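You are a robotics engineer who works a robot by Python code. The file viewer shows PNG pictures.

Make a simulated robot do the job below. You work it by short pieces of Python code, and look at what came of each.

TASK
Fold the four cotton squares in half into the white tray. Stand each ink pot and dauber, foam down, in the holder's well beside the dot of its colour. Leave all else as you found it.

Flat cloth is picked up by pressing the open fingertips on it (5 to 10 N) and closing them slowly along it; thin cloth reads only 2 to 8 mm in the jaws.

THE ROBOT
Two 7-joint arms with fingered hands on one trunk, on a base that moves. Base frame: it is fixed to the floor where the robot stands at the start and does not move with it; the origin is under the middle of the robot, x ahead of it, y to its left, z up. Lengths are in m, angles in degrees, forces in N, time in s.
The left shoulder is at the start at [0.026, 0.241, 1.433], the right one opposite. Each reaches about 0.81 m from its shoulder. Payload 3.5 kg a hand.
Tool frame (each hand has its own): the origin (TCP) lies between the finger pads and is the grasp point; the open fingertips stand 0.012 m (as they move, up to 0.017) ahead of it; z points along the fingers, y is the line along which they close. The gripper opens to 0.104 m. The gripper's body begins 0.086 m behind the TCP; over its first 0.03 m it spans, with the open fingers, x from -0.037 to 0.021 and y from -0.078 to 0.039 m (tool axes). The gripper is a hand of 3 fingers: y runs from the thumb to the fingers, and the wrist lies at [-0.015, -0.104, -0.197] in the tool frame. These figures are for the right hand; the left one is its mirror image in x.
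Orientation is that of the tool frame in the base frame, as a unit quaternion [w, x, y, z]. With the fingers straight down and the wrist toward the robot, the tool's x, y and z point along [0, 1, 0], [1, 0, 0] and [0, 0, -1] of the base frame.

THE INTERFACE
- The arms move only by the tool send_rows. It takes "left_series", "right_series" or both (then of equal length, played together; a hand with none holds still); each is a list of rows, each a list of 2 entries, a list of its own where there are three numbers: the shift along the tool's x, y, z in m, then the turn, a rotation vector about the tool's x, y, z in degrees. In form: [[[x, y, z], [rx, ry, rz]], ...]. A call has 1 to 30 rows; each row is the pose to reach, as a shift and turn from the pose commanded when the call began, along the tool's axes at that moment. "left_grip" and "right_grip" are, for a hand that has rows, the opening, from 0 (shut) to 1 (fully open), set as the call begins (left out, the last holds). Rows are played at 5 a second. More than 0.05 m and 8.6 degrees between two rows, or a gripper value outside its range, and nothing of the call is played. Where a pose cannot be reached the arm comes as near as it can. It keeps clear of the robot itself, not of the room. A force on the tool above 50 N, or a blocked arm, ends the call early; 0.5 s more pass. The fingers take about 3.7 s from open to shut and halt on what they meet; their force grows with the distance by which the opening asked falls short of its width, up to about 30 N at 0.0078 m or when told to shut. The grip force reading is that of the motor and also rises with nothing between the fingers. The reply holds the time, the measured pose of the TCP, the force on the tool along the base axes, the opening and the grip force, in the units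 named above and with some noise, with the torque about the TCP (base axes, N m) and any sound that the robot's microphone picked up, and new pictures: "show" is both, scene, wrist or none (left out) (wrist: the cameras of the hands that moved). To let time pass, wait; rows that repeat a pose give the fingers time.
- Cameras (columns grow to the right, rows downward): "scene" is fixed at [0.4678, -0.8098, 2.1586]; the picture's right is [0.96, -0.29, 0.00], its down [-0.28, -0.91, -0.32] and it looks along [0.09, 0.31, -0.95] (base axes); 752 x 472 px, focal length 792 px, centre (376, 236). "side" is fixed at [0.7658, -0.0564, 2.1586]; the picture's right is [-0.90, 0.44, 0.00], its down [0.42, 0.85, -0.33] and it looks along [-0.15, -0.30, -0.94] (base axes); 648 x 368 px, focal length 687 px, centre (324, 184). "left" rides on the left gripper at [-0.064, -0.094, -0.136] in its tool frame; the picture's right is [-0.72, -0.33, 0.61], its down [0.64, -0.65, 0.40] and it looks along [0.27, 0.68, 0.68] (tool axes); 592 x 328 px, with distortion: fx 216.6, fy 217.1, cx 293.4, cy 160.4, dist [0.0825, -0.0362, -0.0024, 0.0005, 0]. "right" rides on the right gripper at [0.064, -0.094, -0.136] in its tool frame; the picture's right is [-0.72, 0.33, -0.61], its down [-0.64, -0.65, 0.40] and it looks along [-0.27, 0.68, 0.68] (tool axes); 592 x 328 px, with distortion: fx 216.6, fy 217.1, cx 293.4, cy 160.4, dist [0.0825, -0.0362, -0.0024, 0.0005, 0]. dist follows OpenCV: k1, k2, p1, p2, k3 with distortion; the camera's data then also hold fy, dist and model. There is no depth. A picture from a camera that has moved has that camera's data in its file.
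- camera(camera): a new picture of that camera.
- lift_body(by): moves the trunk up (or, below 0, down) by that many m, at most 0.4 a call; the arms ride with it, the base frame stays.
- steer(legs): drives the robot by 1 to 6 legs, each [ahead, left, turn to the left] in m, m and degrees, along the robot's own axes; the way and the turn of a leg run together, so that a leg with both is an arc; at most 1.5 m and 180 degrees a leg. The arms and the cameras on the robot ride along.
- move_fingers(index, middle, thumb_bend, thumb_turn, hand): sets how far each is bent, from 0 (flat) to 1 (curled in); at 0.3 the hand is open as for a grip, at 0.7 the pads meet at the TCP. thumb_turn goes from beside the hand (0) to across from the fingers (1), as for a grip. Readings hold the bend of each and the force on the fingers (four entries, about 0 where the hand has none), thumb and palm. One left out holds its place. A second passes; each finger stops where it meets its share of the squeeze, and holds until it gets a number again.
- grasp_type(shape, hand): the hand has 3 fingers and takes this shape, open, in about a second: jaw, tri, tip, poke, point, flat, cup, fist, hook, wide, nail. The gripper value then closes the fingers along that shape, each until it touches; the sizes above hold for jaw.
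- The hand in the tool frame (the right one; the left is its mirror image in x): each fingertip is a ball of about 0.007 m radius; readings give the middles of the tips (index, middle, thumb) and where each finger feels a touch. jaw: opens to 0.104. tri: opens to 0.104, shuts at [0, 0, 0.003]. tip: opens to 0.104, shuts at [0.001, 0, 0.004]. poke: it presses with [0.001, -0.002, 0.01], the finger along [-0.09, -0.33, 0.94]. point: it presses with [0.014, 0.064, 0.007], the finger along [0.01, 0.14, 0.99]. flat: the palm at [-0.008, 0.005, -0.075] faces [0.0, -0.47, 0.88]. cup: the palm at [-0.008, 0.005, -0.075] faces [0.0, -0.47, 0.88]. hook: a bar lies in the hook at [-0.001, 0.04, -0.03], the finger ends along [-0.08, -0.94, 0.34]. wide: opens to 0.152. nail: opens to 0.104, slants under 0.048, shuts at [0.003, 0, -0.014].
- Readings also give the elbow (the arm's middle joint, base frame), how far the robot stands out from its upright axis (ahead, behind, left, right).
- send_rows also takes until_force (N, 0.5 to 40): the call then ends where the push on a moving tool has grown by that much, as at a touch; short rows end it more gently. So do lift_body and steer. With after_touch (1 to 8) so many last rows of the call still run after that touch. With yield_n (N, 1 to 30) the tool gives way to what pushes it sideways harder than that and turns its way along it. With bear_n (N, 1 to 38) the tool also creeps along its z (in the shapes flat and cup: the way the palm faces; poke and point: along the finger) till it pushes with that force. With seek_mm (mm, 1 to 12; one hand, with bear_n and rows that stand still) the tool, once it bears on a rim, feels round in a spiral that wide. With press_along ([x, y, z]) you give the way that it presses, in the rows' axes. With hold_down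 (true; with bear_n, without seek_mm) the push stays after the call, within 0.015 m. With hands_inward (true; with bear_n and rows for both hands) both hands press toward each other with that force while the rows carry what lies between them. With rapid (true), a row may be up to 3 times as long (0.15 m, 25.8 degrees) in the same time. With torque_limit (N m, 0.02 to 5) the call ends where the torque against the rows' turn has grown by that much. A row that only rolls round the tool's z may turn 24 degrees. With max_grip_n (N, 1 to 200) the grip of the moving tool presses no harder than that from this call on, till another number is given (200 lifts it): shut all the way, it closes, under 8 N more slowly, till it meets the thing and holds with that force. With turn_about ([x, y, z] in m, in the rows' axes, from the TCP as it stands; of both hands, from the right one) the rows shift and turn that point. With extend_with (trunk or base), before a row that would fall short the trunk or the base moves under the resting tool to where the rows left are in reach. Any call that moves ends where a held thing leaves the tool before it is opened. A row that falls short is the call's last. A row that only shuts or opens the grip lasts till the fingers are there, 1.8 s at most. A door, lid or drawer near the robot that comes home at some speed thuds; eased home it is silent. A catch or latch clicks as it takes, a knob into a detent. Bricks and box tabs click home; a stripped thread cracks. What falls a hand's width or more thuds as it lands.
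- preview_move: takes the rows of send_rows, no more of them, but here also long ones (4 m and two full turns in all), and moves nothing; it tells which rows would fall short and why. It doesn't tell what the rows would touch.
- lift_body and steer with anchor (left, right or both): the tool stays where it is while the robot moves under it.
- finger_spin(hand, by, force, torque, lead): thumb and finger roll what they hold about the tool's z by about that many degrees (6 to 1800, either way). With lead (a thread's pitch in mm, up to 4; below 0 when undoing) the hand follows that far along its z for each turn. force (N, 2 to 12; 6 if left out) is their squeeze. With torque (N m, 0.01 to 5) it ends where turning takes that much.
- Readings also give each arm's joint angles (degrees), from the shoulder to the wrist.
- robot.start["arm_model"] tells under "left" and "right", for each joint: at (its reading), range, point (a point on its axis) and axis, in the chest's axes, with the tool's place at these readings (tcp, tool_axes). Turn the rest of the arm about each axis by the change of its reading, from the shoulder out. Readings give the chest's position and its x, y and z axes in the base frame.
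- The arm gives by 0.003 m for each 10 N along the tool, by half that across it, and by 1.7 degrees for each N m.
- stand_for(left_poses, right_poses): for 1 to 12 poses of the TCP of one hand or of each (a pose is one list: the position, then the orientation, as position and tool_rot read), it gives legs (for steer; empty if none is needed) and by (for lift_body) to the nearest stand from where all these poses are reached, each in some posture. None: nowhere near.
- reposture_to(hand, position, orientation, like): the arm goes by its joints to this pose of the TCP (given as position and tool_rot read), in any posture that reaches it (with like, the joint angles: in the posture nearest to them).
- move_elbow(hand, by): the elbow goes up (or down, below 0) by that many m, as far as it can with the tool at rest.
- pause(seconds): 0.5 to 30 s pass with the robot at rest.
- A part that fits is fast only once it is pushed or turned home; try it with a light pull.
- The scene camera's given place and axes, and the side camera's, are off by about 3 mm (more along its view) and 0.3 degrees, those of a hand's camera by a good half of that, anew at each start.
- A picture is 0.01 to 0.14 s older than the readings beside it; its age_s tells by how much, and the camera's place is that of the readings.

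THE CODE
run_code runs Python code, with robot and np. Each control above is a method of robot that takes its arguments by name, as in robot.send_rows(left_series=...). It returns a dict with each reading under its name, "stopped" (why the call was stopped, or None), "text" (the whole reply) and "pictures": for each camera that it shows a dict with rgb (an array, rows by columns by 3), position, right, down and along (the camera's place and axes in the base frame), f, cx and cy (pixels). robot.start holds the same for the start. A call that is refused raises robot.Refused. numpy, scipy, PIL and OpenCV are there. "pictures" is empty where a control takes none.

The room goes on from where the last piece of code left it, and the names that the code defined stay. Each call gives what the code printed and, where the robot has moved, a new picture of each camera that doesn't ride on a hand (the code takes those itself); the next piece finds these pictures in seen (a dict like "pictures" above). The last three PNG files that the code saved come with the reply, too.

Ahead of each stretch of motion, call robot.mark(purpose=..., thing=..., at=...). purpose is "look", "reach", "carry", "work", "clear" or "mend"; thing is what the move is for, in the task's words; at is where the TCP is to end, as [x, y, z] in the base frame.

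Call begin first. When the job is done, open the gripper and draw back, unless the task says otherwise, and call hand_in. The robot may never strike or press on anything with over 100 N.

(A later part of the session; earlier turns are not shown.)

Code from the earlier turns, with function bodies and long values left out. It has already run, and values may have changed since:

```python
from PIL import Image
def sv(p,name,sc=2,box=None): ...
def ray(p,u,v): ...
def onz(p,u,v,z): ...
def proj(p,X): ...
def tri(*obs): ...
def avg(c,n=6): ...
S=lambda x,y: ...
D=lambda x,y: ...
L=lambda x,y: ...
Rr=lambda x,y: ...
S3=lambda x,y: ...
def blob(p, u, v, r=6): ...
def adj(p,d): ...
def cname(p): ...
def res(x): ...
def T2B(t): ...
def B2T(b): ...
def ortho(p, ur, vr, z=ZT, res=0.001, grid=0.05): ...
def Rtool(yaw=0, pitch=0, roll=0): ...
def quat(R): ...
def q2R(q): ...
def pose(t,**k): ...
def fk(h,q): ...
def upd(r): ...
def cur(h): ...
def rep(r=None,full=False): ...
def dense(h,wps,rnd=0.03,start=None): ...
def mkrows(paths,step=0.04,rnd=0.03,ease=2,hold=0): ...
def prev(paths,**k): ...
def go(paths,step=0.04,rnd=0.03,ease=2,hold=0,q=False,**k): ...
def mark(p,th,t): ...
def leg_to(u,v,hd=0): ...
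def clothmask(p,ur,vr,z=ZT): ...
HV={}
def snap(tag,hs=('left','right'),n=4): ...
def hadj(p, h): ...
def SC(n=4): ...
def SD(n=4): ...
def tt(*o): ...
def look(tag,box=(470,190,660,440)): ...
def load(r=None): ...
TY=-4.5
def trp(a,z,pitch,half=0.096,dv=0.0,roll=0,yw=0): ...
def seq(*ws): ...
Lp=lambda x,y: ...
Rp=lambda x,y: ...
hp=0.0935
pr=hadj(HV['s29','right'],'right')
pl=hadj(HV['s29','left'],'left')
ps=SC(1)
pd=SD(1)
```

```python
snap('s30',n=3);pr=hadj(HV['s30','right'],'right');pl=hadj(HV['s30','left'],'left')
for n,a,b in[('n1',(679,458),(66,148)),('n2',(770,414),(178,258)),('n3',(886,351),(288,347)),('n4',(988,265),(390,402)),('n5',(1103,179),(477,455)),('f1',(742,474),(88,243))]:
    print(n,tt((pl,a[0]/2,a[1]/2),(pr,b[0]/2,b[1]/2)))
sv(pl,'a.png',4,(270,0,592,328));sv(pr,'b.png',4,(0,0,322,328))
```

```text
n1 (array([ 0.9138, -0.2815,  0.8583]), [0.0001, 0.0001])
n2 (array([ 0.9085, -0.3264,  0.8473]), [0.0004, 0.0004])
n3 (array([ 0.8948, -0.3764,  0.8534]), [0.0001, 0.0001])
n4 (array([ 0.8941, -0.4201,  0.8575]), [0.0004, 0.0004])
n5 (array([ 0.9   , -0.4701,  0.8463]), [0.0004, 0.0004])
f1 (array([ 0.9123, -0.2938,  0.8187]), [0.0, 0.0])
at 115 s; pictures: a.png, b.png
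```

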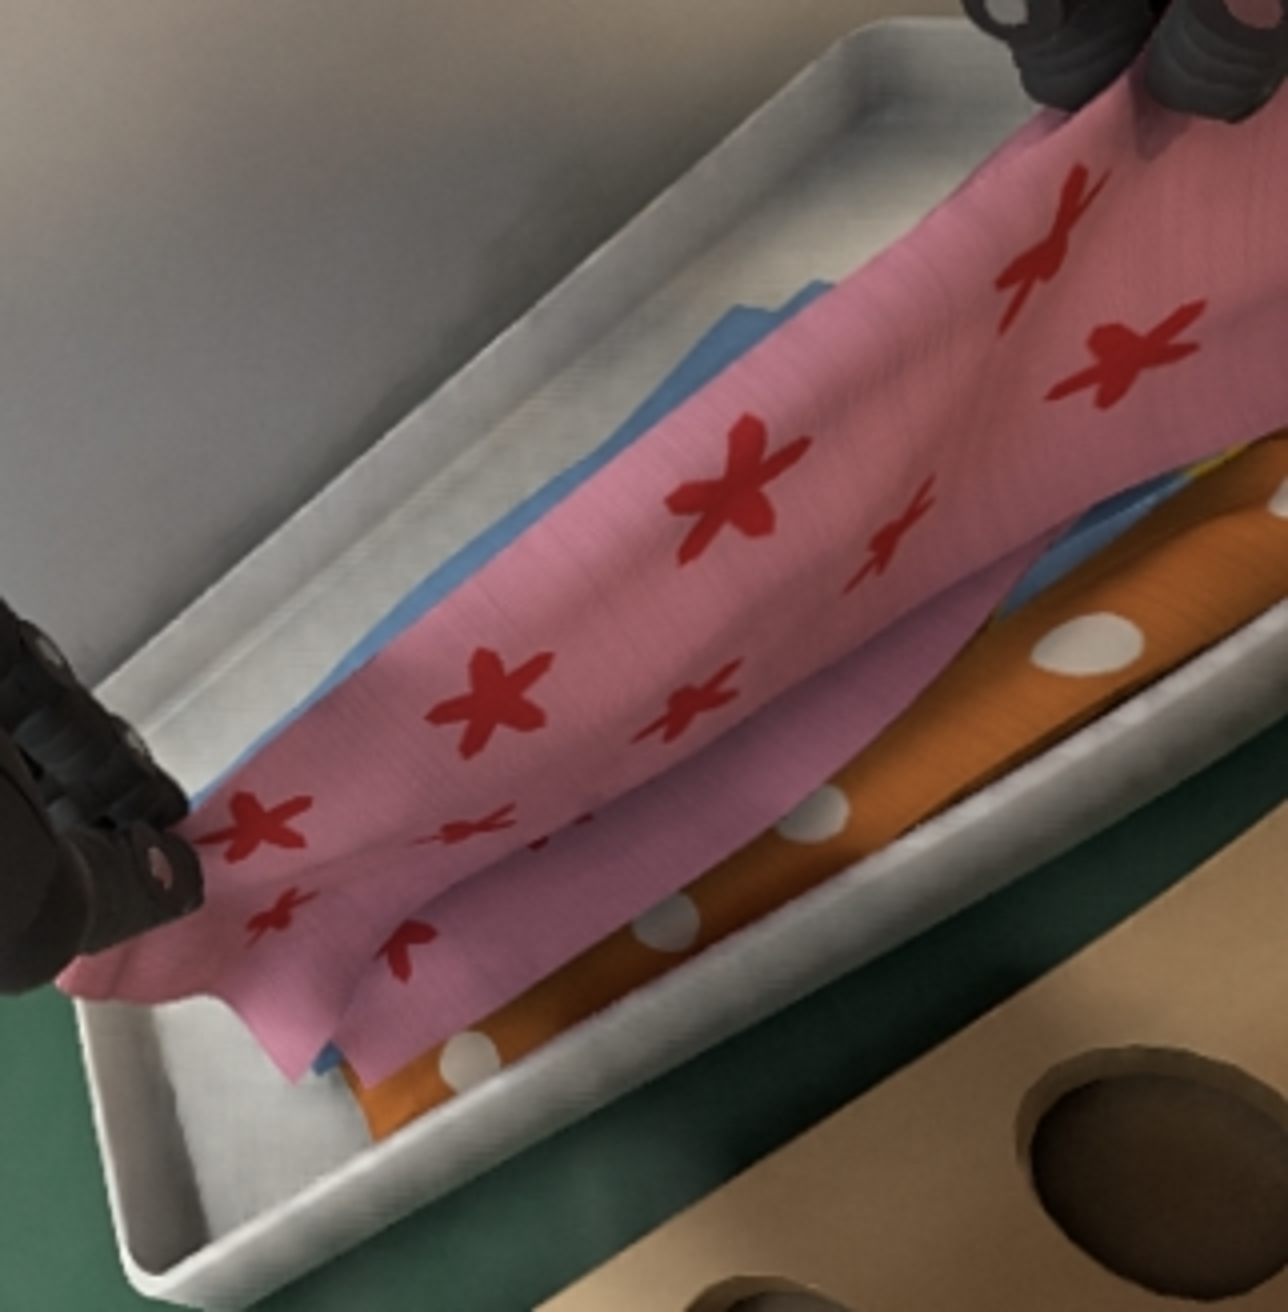

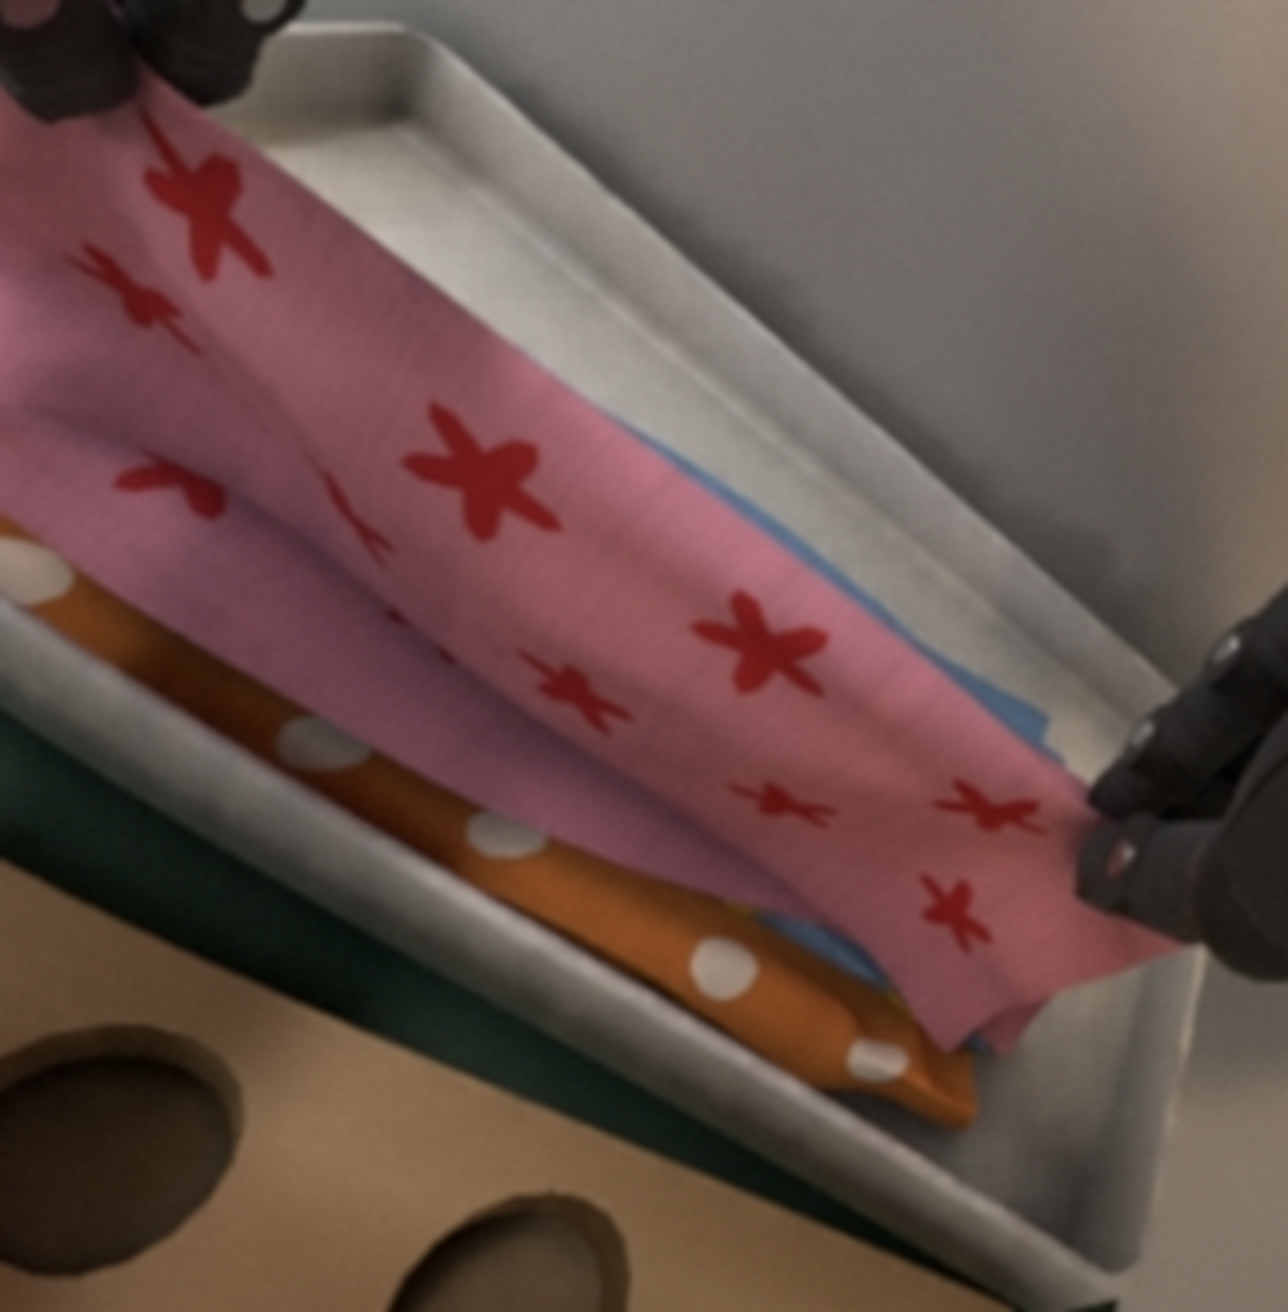

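```python
go(seq(trp(-0.028,0.884,10,hp),trp(0.022,0.834,8,hp)),step=0.014,rnd=0.02,ease=1,q=True);rep(full=True);look('s31')
```

```text
t 118.0 stopped None base [ 0.2907 -0.3439] -4.3 chest [ 0.3427 -0.3499  1.1845]
  left [ 0.9901 -0.2896  0.8343] ypr [-4.3  7.9 -0.2] F [-0.1  0.2  0.6] gap 0.0 gf 11.0 elb [ 0.62 -0.12  1.  ] q [57.6, 5.7, -40.3, 59.8, 8.6, -59.5, 35.8]
     [0.1, 0.0, 0.1, 0.0, 0.0, 0.0] [[-0.0041, -0.0004, 0.003], [0.0109, -0.0007, 0.002], [0.0011, -0.0132, 0.0029]]
  right [ 0.9754 -0.4755  0.8342] ypr [-4.2  8.   0.2] F [-0.5 -0.1  0.2] gap 0.0 gf 10.8 elb [ 0.61 -0.63  1.04] q [68.2, 9.2, -65.6, 57.1, 20.8, -56.8, 53.2]
     [0.0, 0.1, 0.0, 0.0, 0.0, 0.1] [[0.004, 0.0024, 0.004], [-0.0106, 0.0047, 0.0024], [-0.0008, -0.0111, 0.003]]
   ["left joints allow a turn about the tool's z of: [60.0, -50.0]", "right joints allow a turn about the tool's z of: [40.0, -50.0]"]
at 118 s; pictures: scene, side, a.png, b.png, c.png
```

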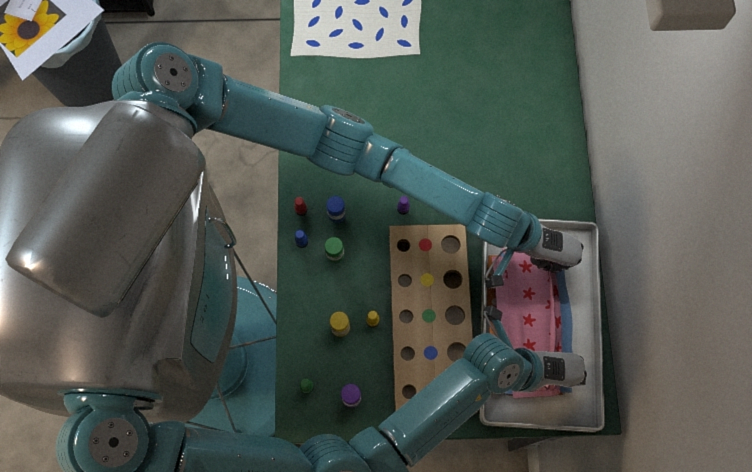

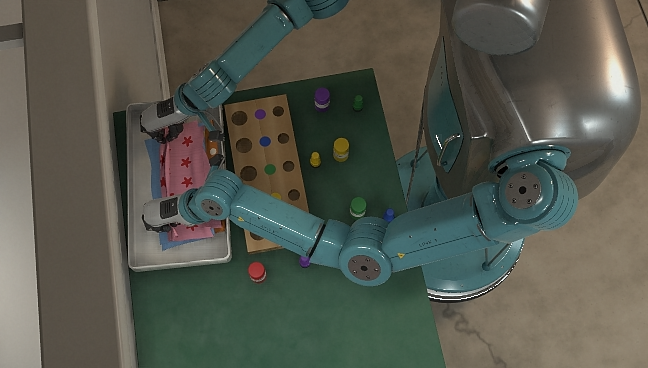

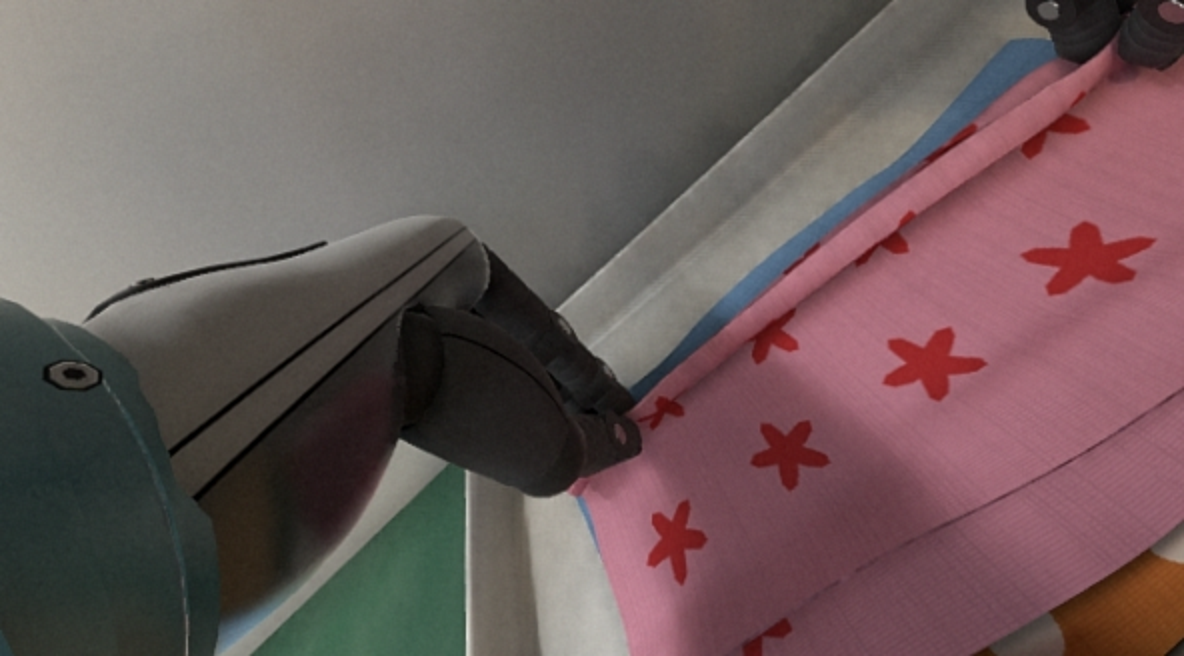

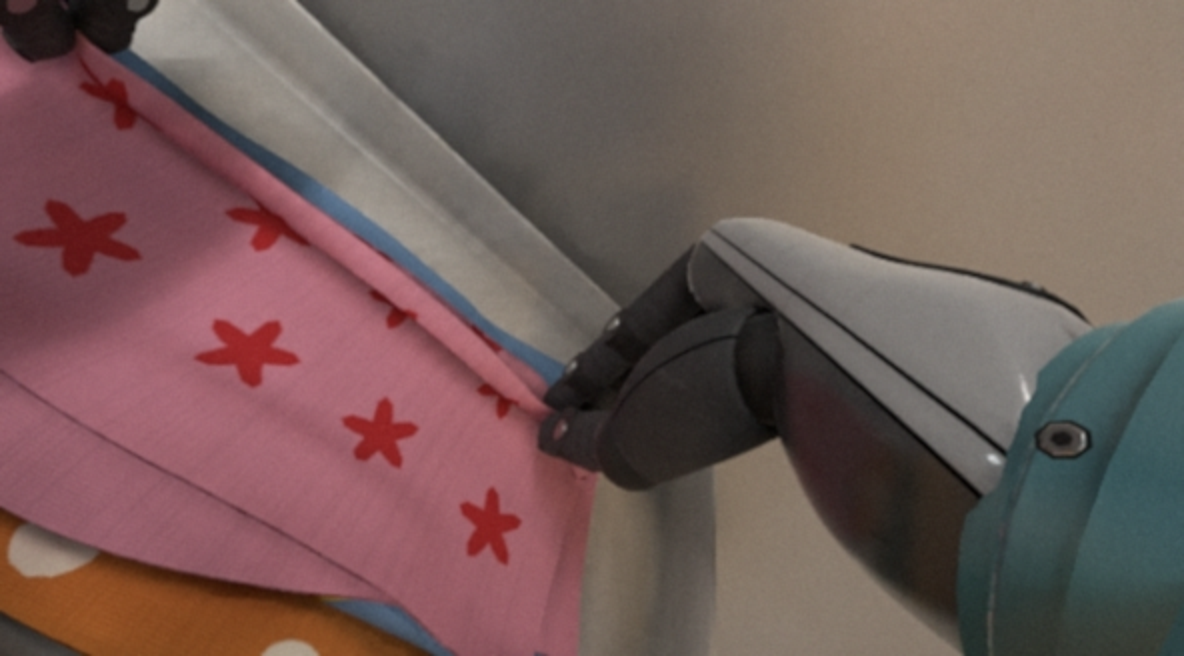

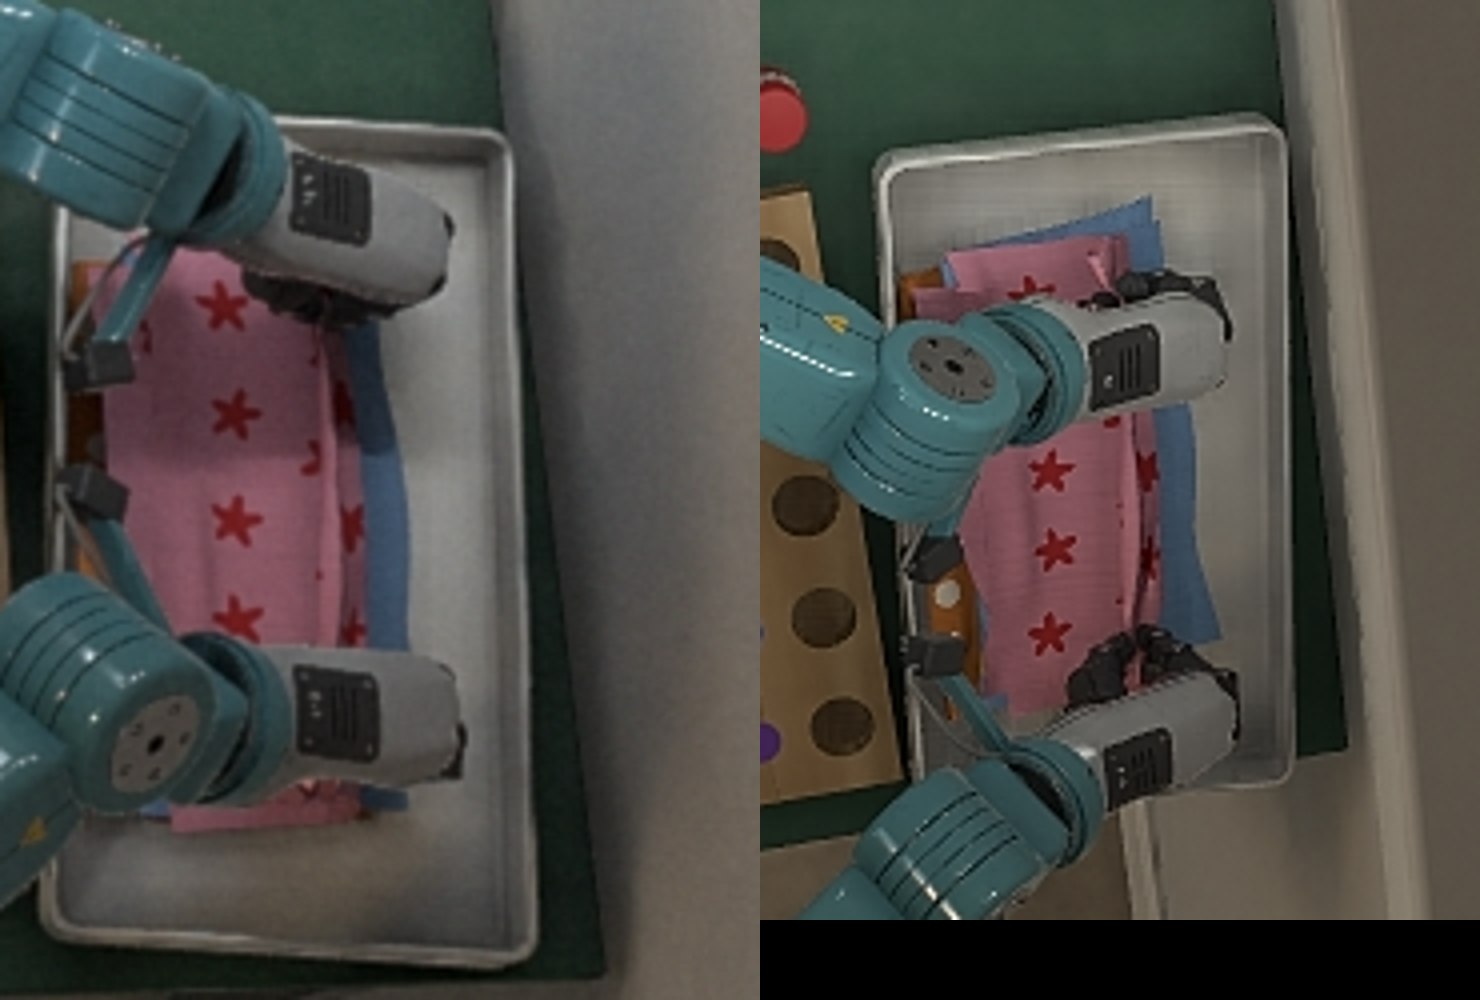

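```python
snap('s31',n=2)
Image.fromarray(np.hstack([ortho(p,(0.85,1.05),(-0.54,-0.22),z=0.814,res=0.0005,grid=0.025) for p in(SC(3),SD(3),hadj(HV['s31','left'],'left'),hadj(HV['s31','right'],'right'))])).save('a.png')
```

```text
at 118 s; pictures: a.png
```

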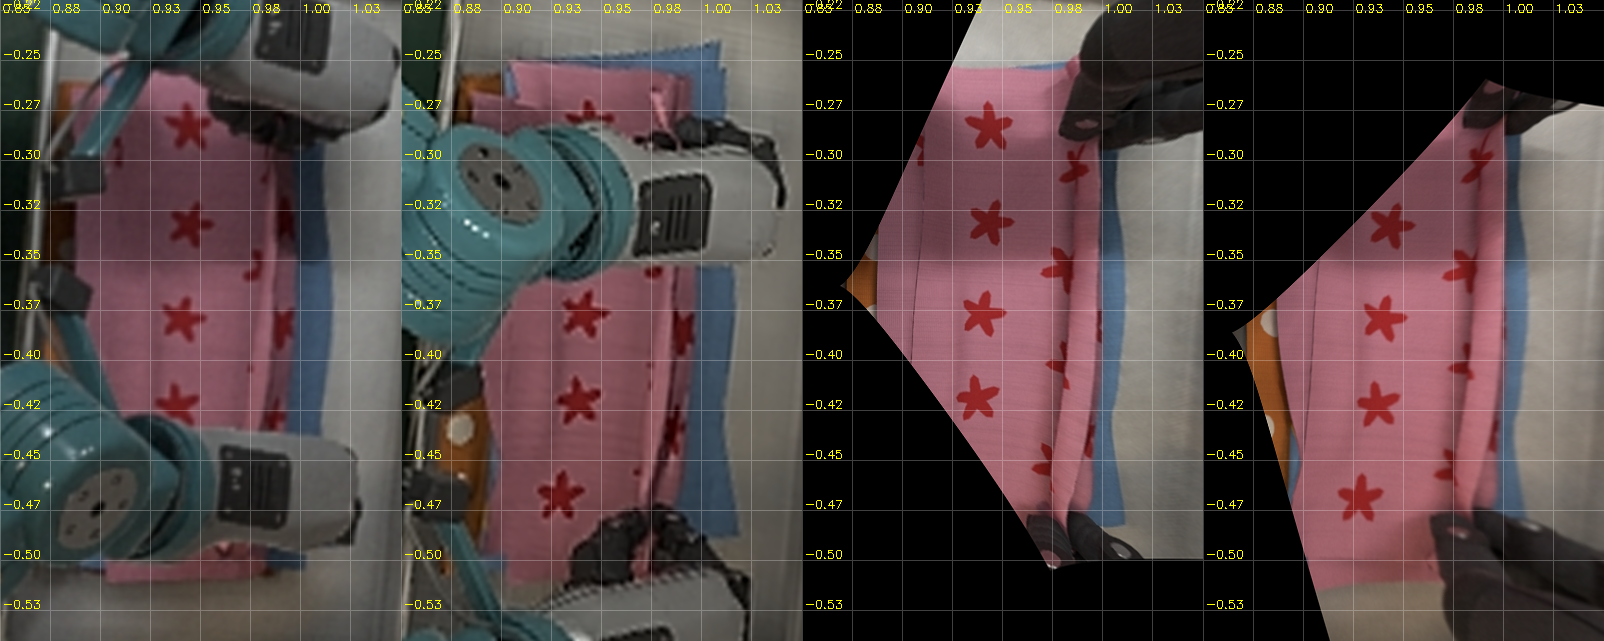

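```python
w=trp(0.025,0.833,6,hp);w['right']=trp(0.045,0.833,6,hp)['right']
w['right']=((w['right'][0][0],w['right'][0][1]+0.002,0.833),w['right'][1])
go(seq(w),step=0.008,ease=1,q=True);rep(full=True);snap('s32',n=2)
Image.fromarray(np.hstack([ortho(p,(0.85,1.05),(-0.54,-0.22),z=0.814,res=0.0005,grid=0.025) for p in(SC(3),SD(3),hadj(HV['s32','left'],'left'),hadj(HV['s32','right'],'right'))])).save('c.png')
sv(HV['s32','left'],'a.png');sv(HV['s32','right'],'b.png')
```

```text
t 119.8 stopped None base [ 0.2907 -0.344 ] -4.3 chest [ 0.3427 -0.3499  1.1845]
  left [ 0.9933 -0.2892  0.8333] ypr [-4.4  6.2 -0.3] F [ 0.1 -0.4  0.6] gap 0.0 gf 10.8 elb [ 0.63 -0.12  1.01] q [59.3, 4.8, -39.9, 56.3, 10.4, -59.5, 34.2]
     [0.0, 0.1, 0.1, 0.0, 0.0, 0.1] [[-0.0041, -0.0004, 0.003], [0.0109, -0.0007, 0.002], [0.0011, -0.0132, 0.0029]]
  right [ 0.9983 -0.4757  0.833 ] ypr [-4.5  6.2  0.1] F [-0.3 -0.5  0.4] gap 0.0 gf 10.8 elb [ 0.62 -0.6   1.06] q [72.0, 2.7, -64.3, 41.5, 25.2, -51.3, 46.6]
     [0.1, 0.0, 0.1, 0.0, 0.0, 0.0] [[0.004, 0.0024, 0.004], [-0.0106, 0.0047, 0.0024], [-0.0008, -0.0111, 0.003]]
   ["left joints allow a turn about the tool's z of: [50.0, -40.0]", "right joints allow a turn about the tool's z of: [20.0, -30.0]"]
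at 120 s; pictures: scene, side, c.png, a.png, b.png
```

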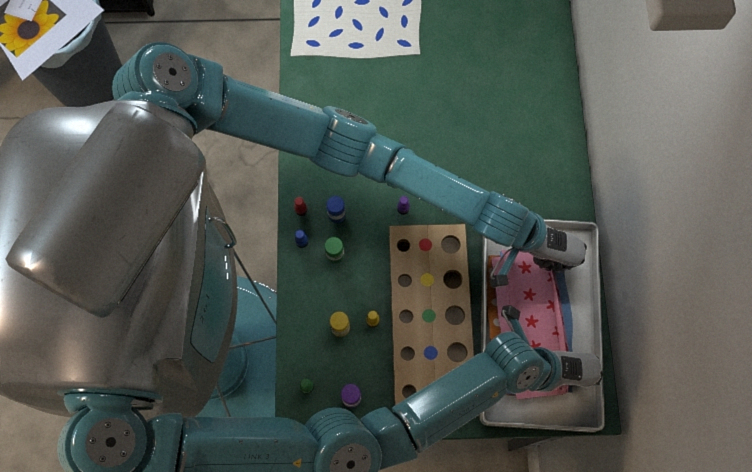

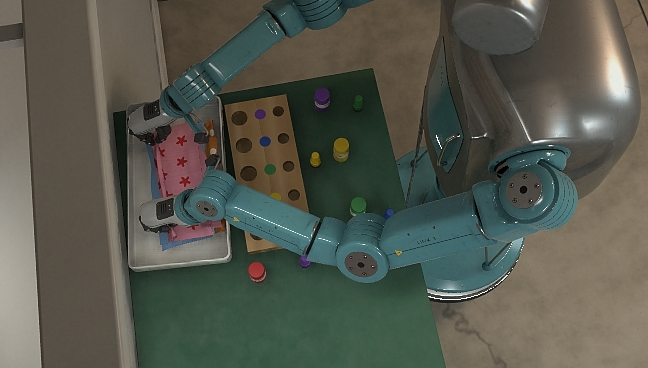

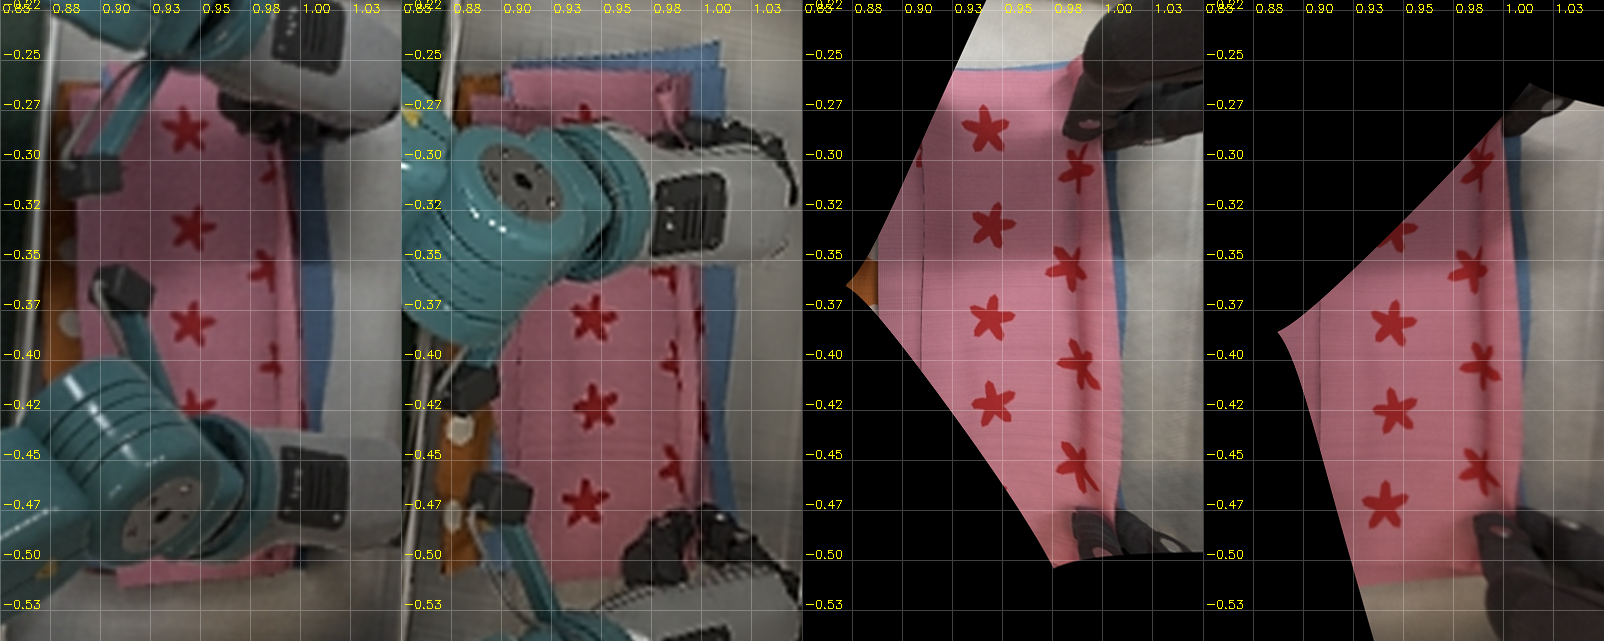

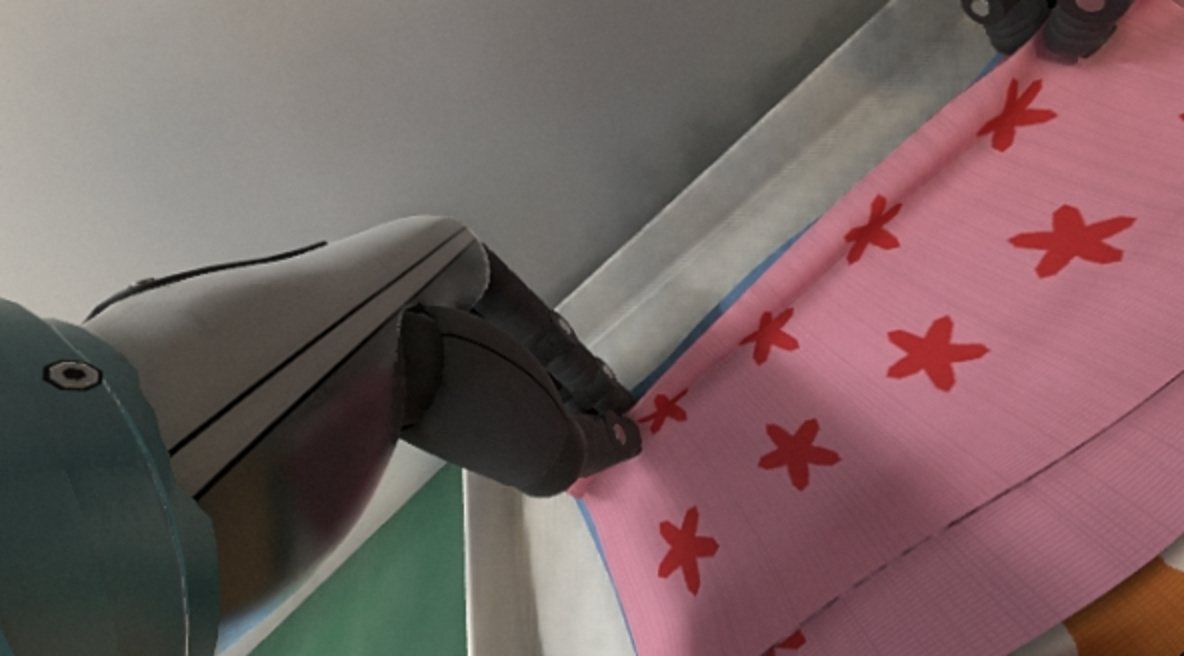

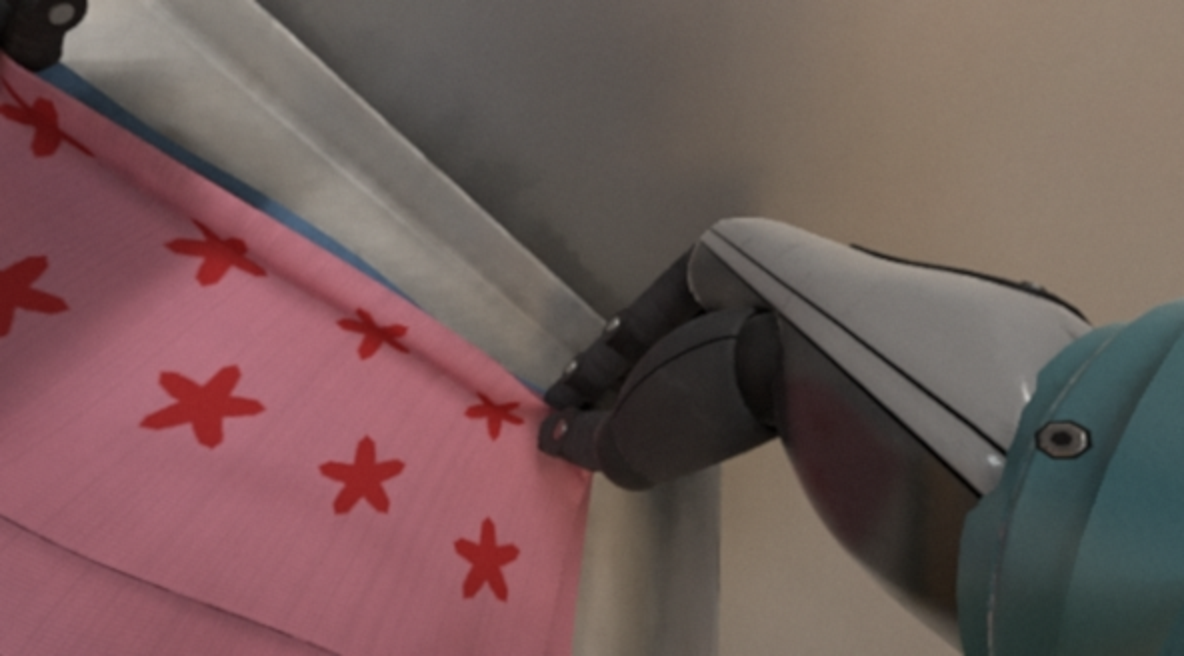

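```python
def off(w,du=0,dv=0,dz=0,pitch=None):
    return {h:((w[h][0][0]+du,w[h][0][1]+dv,w[h][0][2]+dz),w[h][1] if pitch is None else Rtool(yaw=TY,pitch=pitch)) for h in w}
mark('clear','pink cotton square',trp(-0.05,0.93,0)['right'][0])
go(seq(off(w,0.006,0,0.003,8),off(w,0.012,0,0.016,10),off(w,0.0,0,0.05,10),trp(-0.05,0.93,0,0.095)),step=0.016,ease=5,rnd=0.01,left_grip=0.3,right_grip=0.3,q=True);rep(full=True);look('s33')
```

```text
t 124.1 stopped None base [ 0.2907 -0.344 ] -4.3 chest [ 0.3428 -0.3499  1.184 ]
  left [ 0.9187 -0.2822  0.9292] ypr [-4.8 -0.   0. ] F [0.3 0.4 0.3] gap 0.0316 gf 0.0 elb [ 0.63 -0.09  1.01] q [58.9, 11.2, -37.8, 86.1, 17.4, -90.0, 35.4]
     [0.1, 0.1, 0.0, 0.0, 0.1, 0.0] [[-0.0062, 0.0227, 0.0047], [0.0104, 0.0226, 0.0039], [0.0001, -0.024, 0.0022]]
  right [ 0.9044 -0.4703  0.9298] ypr [-4.5 -0.1 -0.2] F [-0.1 -0.3 -0.6] gap 0.0308 gf 0.0 elb [ 0.61 -0.68  1.07] q [73.7, 17.6, -63.1, 83.4, 33.0, -83.5, 54.8]
     [0.0, 0.0, 0.0, 0.1, 0.0, 0.0] [[0.0069, 0.0218, 0.0046], [-0.0115, 0.0216, 0.0039], [0.0004, -0.024, 0.0031]]
   ["left joints allow a turn about the tool's z of: [90.0, -80.0]", "right joints allow a turn about the tool's z of: [70.0, -90.0]"]
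at 124 s; pictures: scene, side, a.png, b.png, c.png
```

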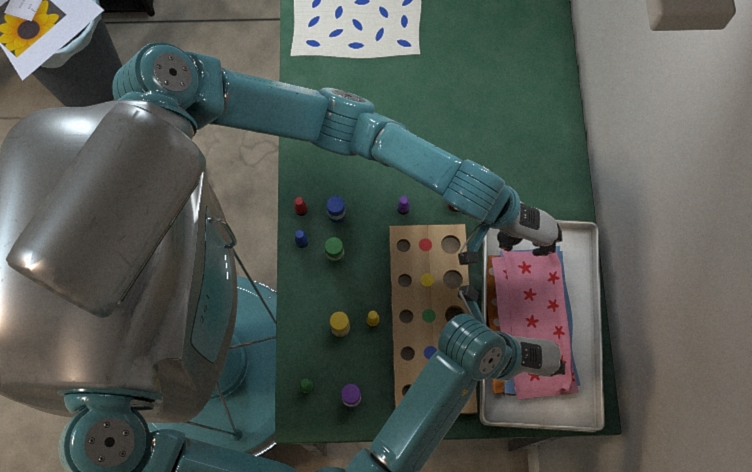

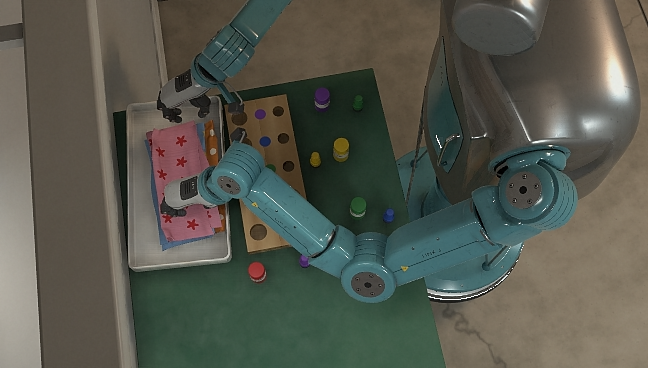

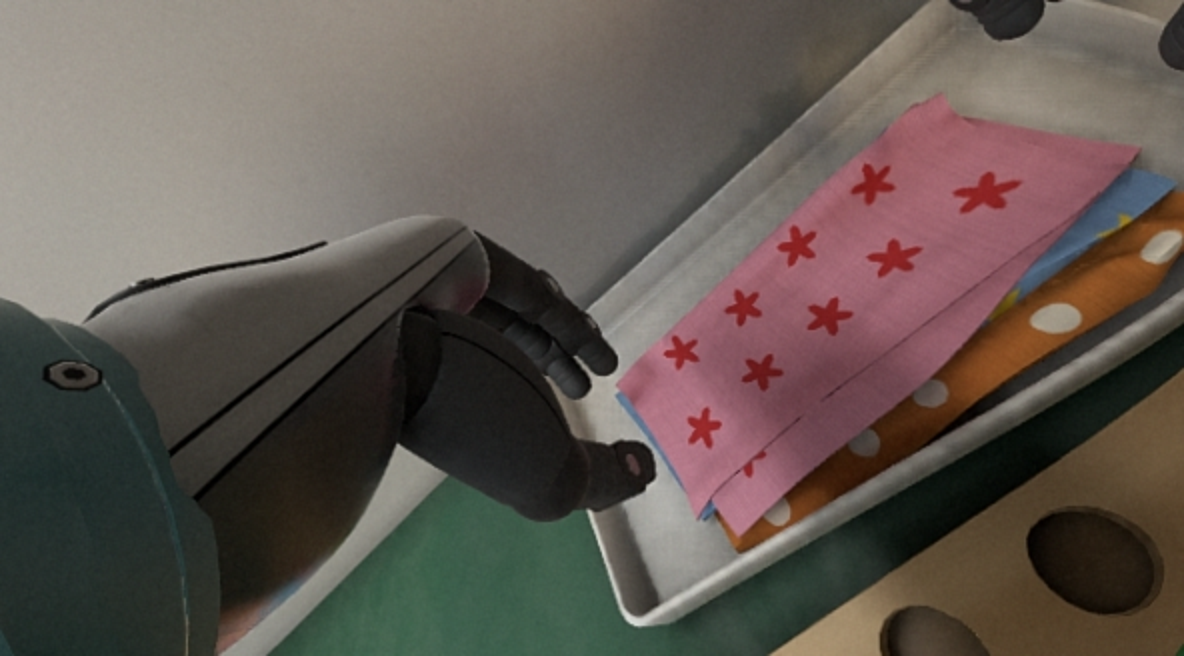

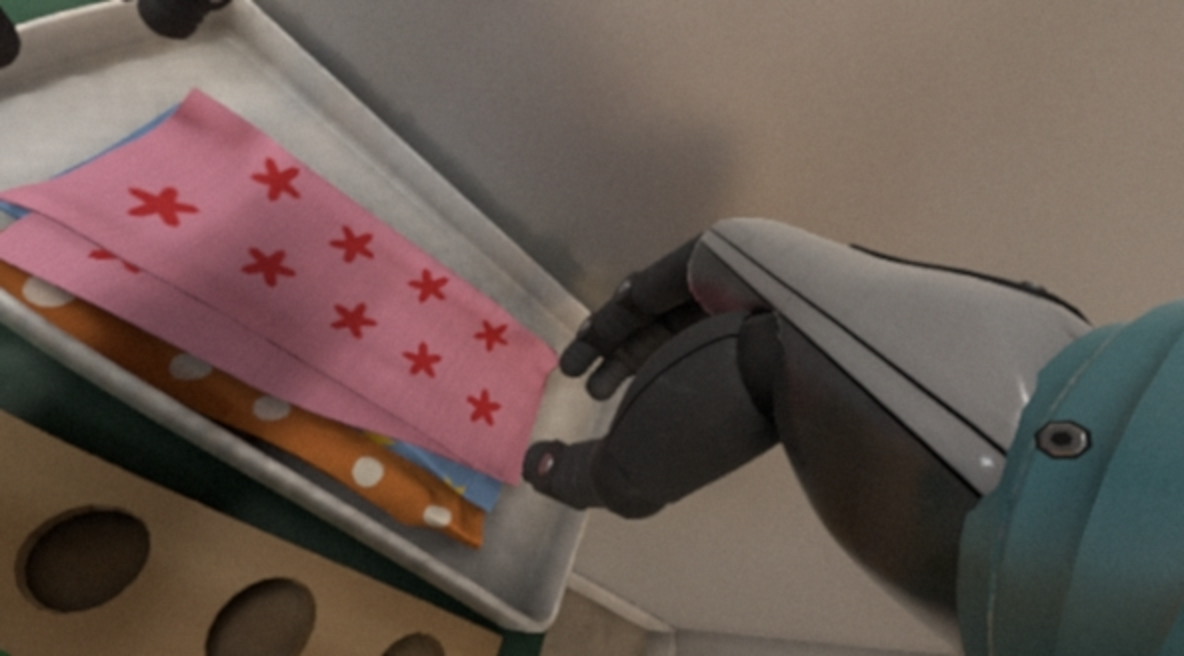

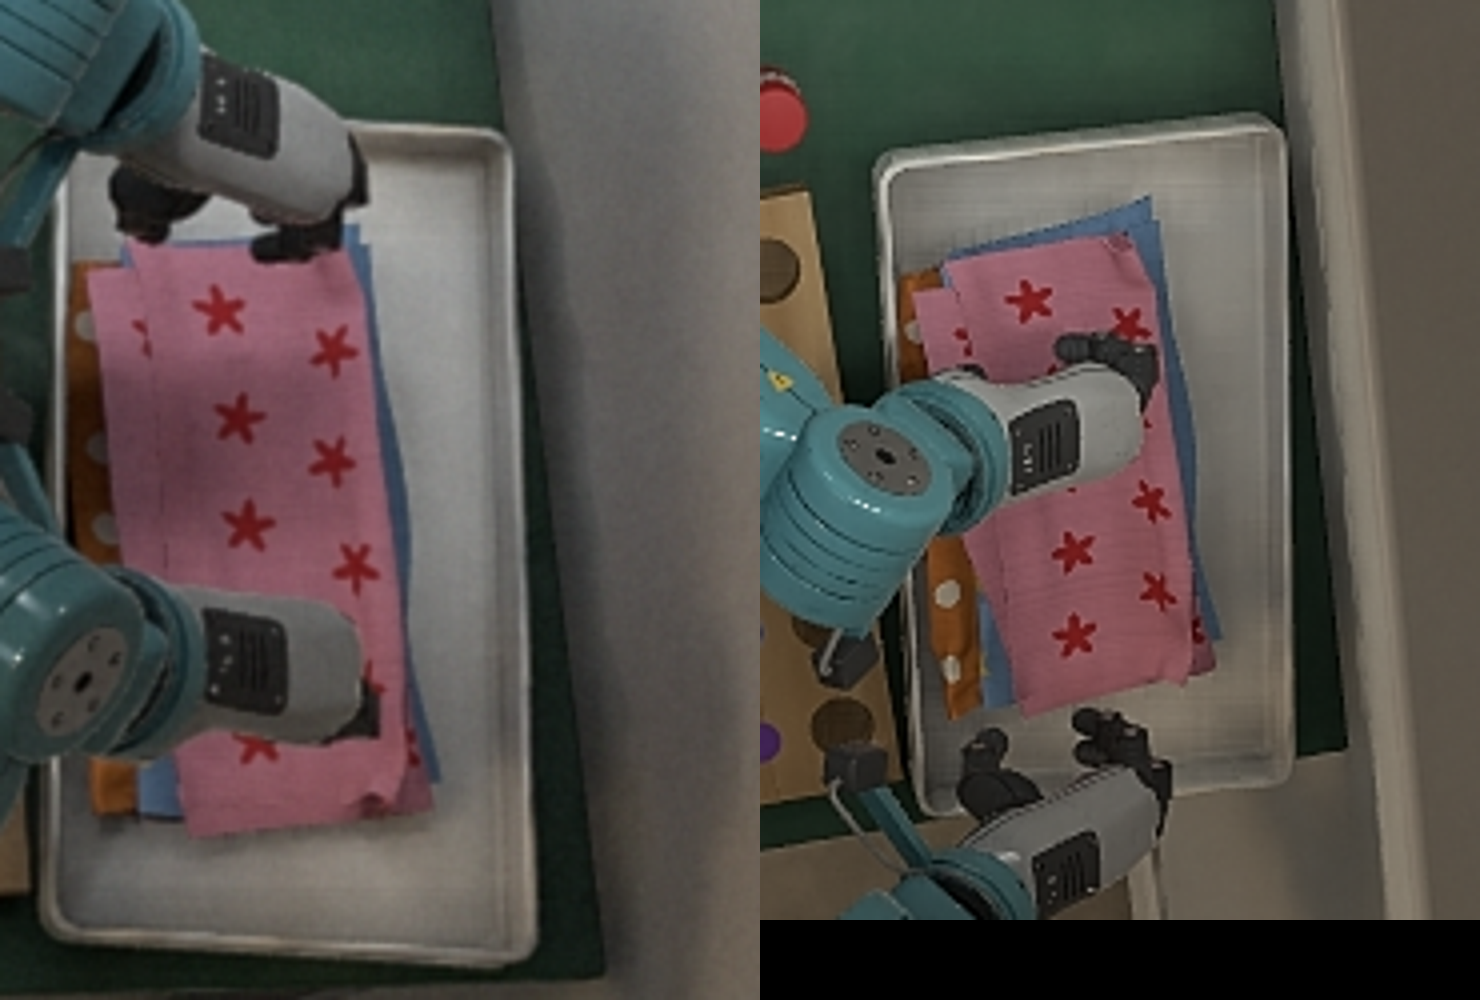

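```python
mark('reach','white cotton square',(0.82,0.175,0.93))
r=upd(robot.steer(legs=[leg_to(0.195,0.27,0)]));rep()
Image.fromarray(np.hstack([ortho(p,(0.83,1.09),(-0.58,-0.18),z=0.814,res=0.0005,grid=0.05) for p in(SC(4),SD(4))])).save('b.png')
RPn=Rtool(pitch=0.3)
mark('reach','white cotton square',(0.652,0.185,0.87))
go({'left':[((0.66,0.374,0.89),RPn)],'right':[((0.66,0.185,0.89),RPn)]},step=0.035,left_grip=0.46,right_grip=0.46)
snap('s34',n=3)
Image.fromarray(np.hstack([ortho(hadj(HV['s34',h],h),(0.48,0.84),(0.1,0.46),z=0.802,res=0.0006) for h in('left','right')])).save('a.png')
```

```text
t 127.7 stopped None base [0.1889 0.2703] 0.8 chest [0.2411 0.2724 1.184 ]
  left [0.8092 0.3877 0.929 ] ypr [-0.1 -0.   0. ] F [0. 0. 0.] gap 0.0316 gf 0.0 elb [0.5  0.56 1.01] q [58.9, 11.2, -37.8, 86.1, 17.4, -90.0, 35.4]
  right [0.8109 0.1991 0.9297] ypr [ 0.2 -0.1 -0.2] F [-0.4  0.1  0.2] gap 0.0308 gf 0.1 elb [ 0.54 -0.03  1.07] q [73.7, 17.6, -63.1, 83.4, 33.0, -83.5, 54.8]
t 130.3 stopped None base [0.1888 0.2707] 0.8 chest [0.2407 0.2729 1.1838]
  left [0.6597 0.3727 0.8909] ypr [-0.1  0.3 -0.1] F [-0.   0.5  0.2] gap 0.0468 gf 0.0 elb [0.43 0.59 0.94] q [39.2, 17.5, -43.1, 121.2, 8.7, -103.9, 47.0]
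  right [0.6597 0.1842 0.8901] ypr [ 0.2  0.2 -0.1] F [ 0.3  0.5 -0.2] gap 0.046 gf 0.0 elb [ 0.49 -0.09  1.02] q [60.0, 30.2, -67.5, 121.3, 24.7, -97.9, 72.3]
   ["left joints allow a turn about the tool's z of: [230.0, -20.0]", "right joints allow a turn about the tool's z of: [90.0, -240.0]"]
at 130 s; pictures: scene, side, b.png, a.png
```

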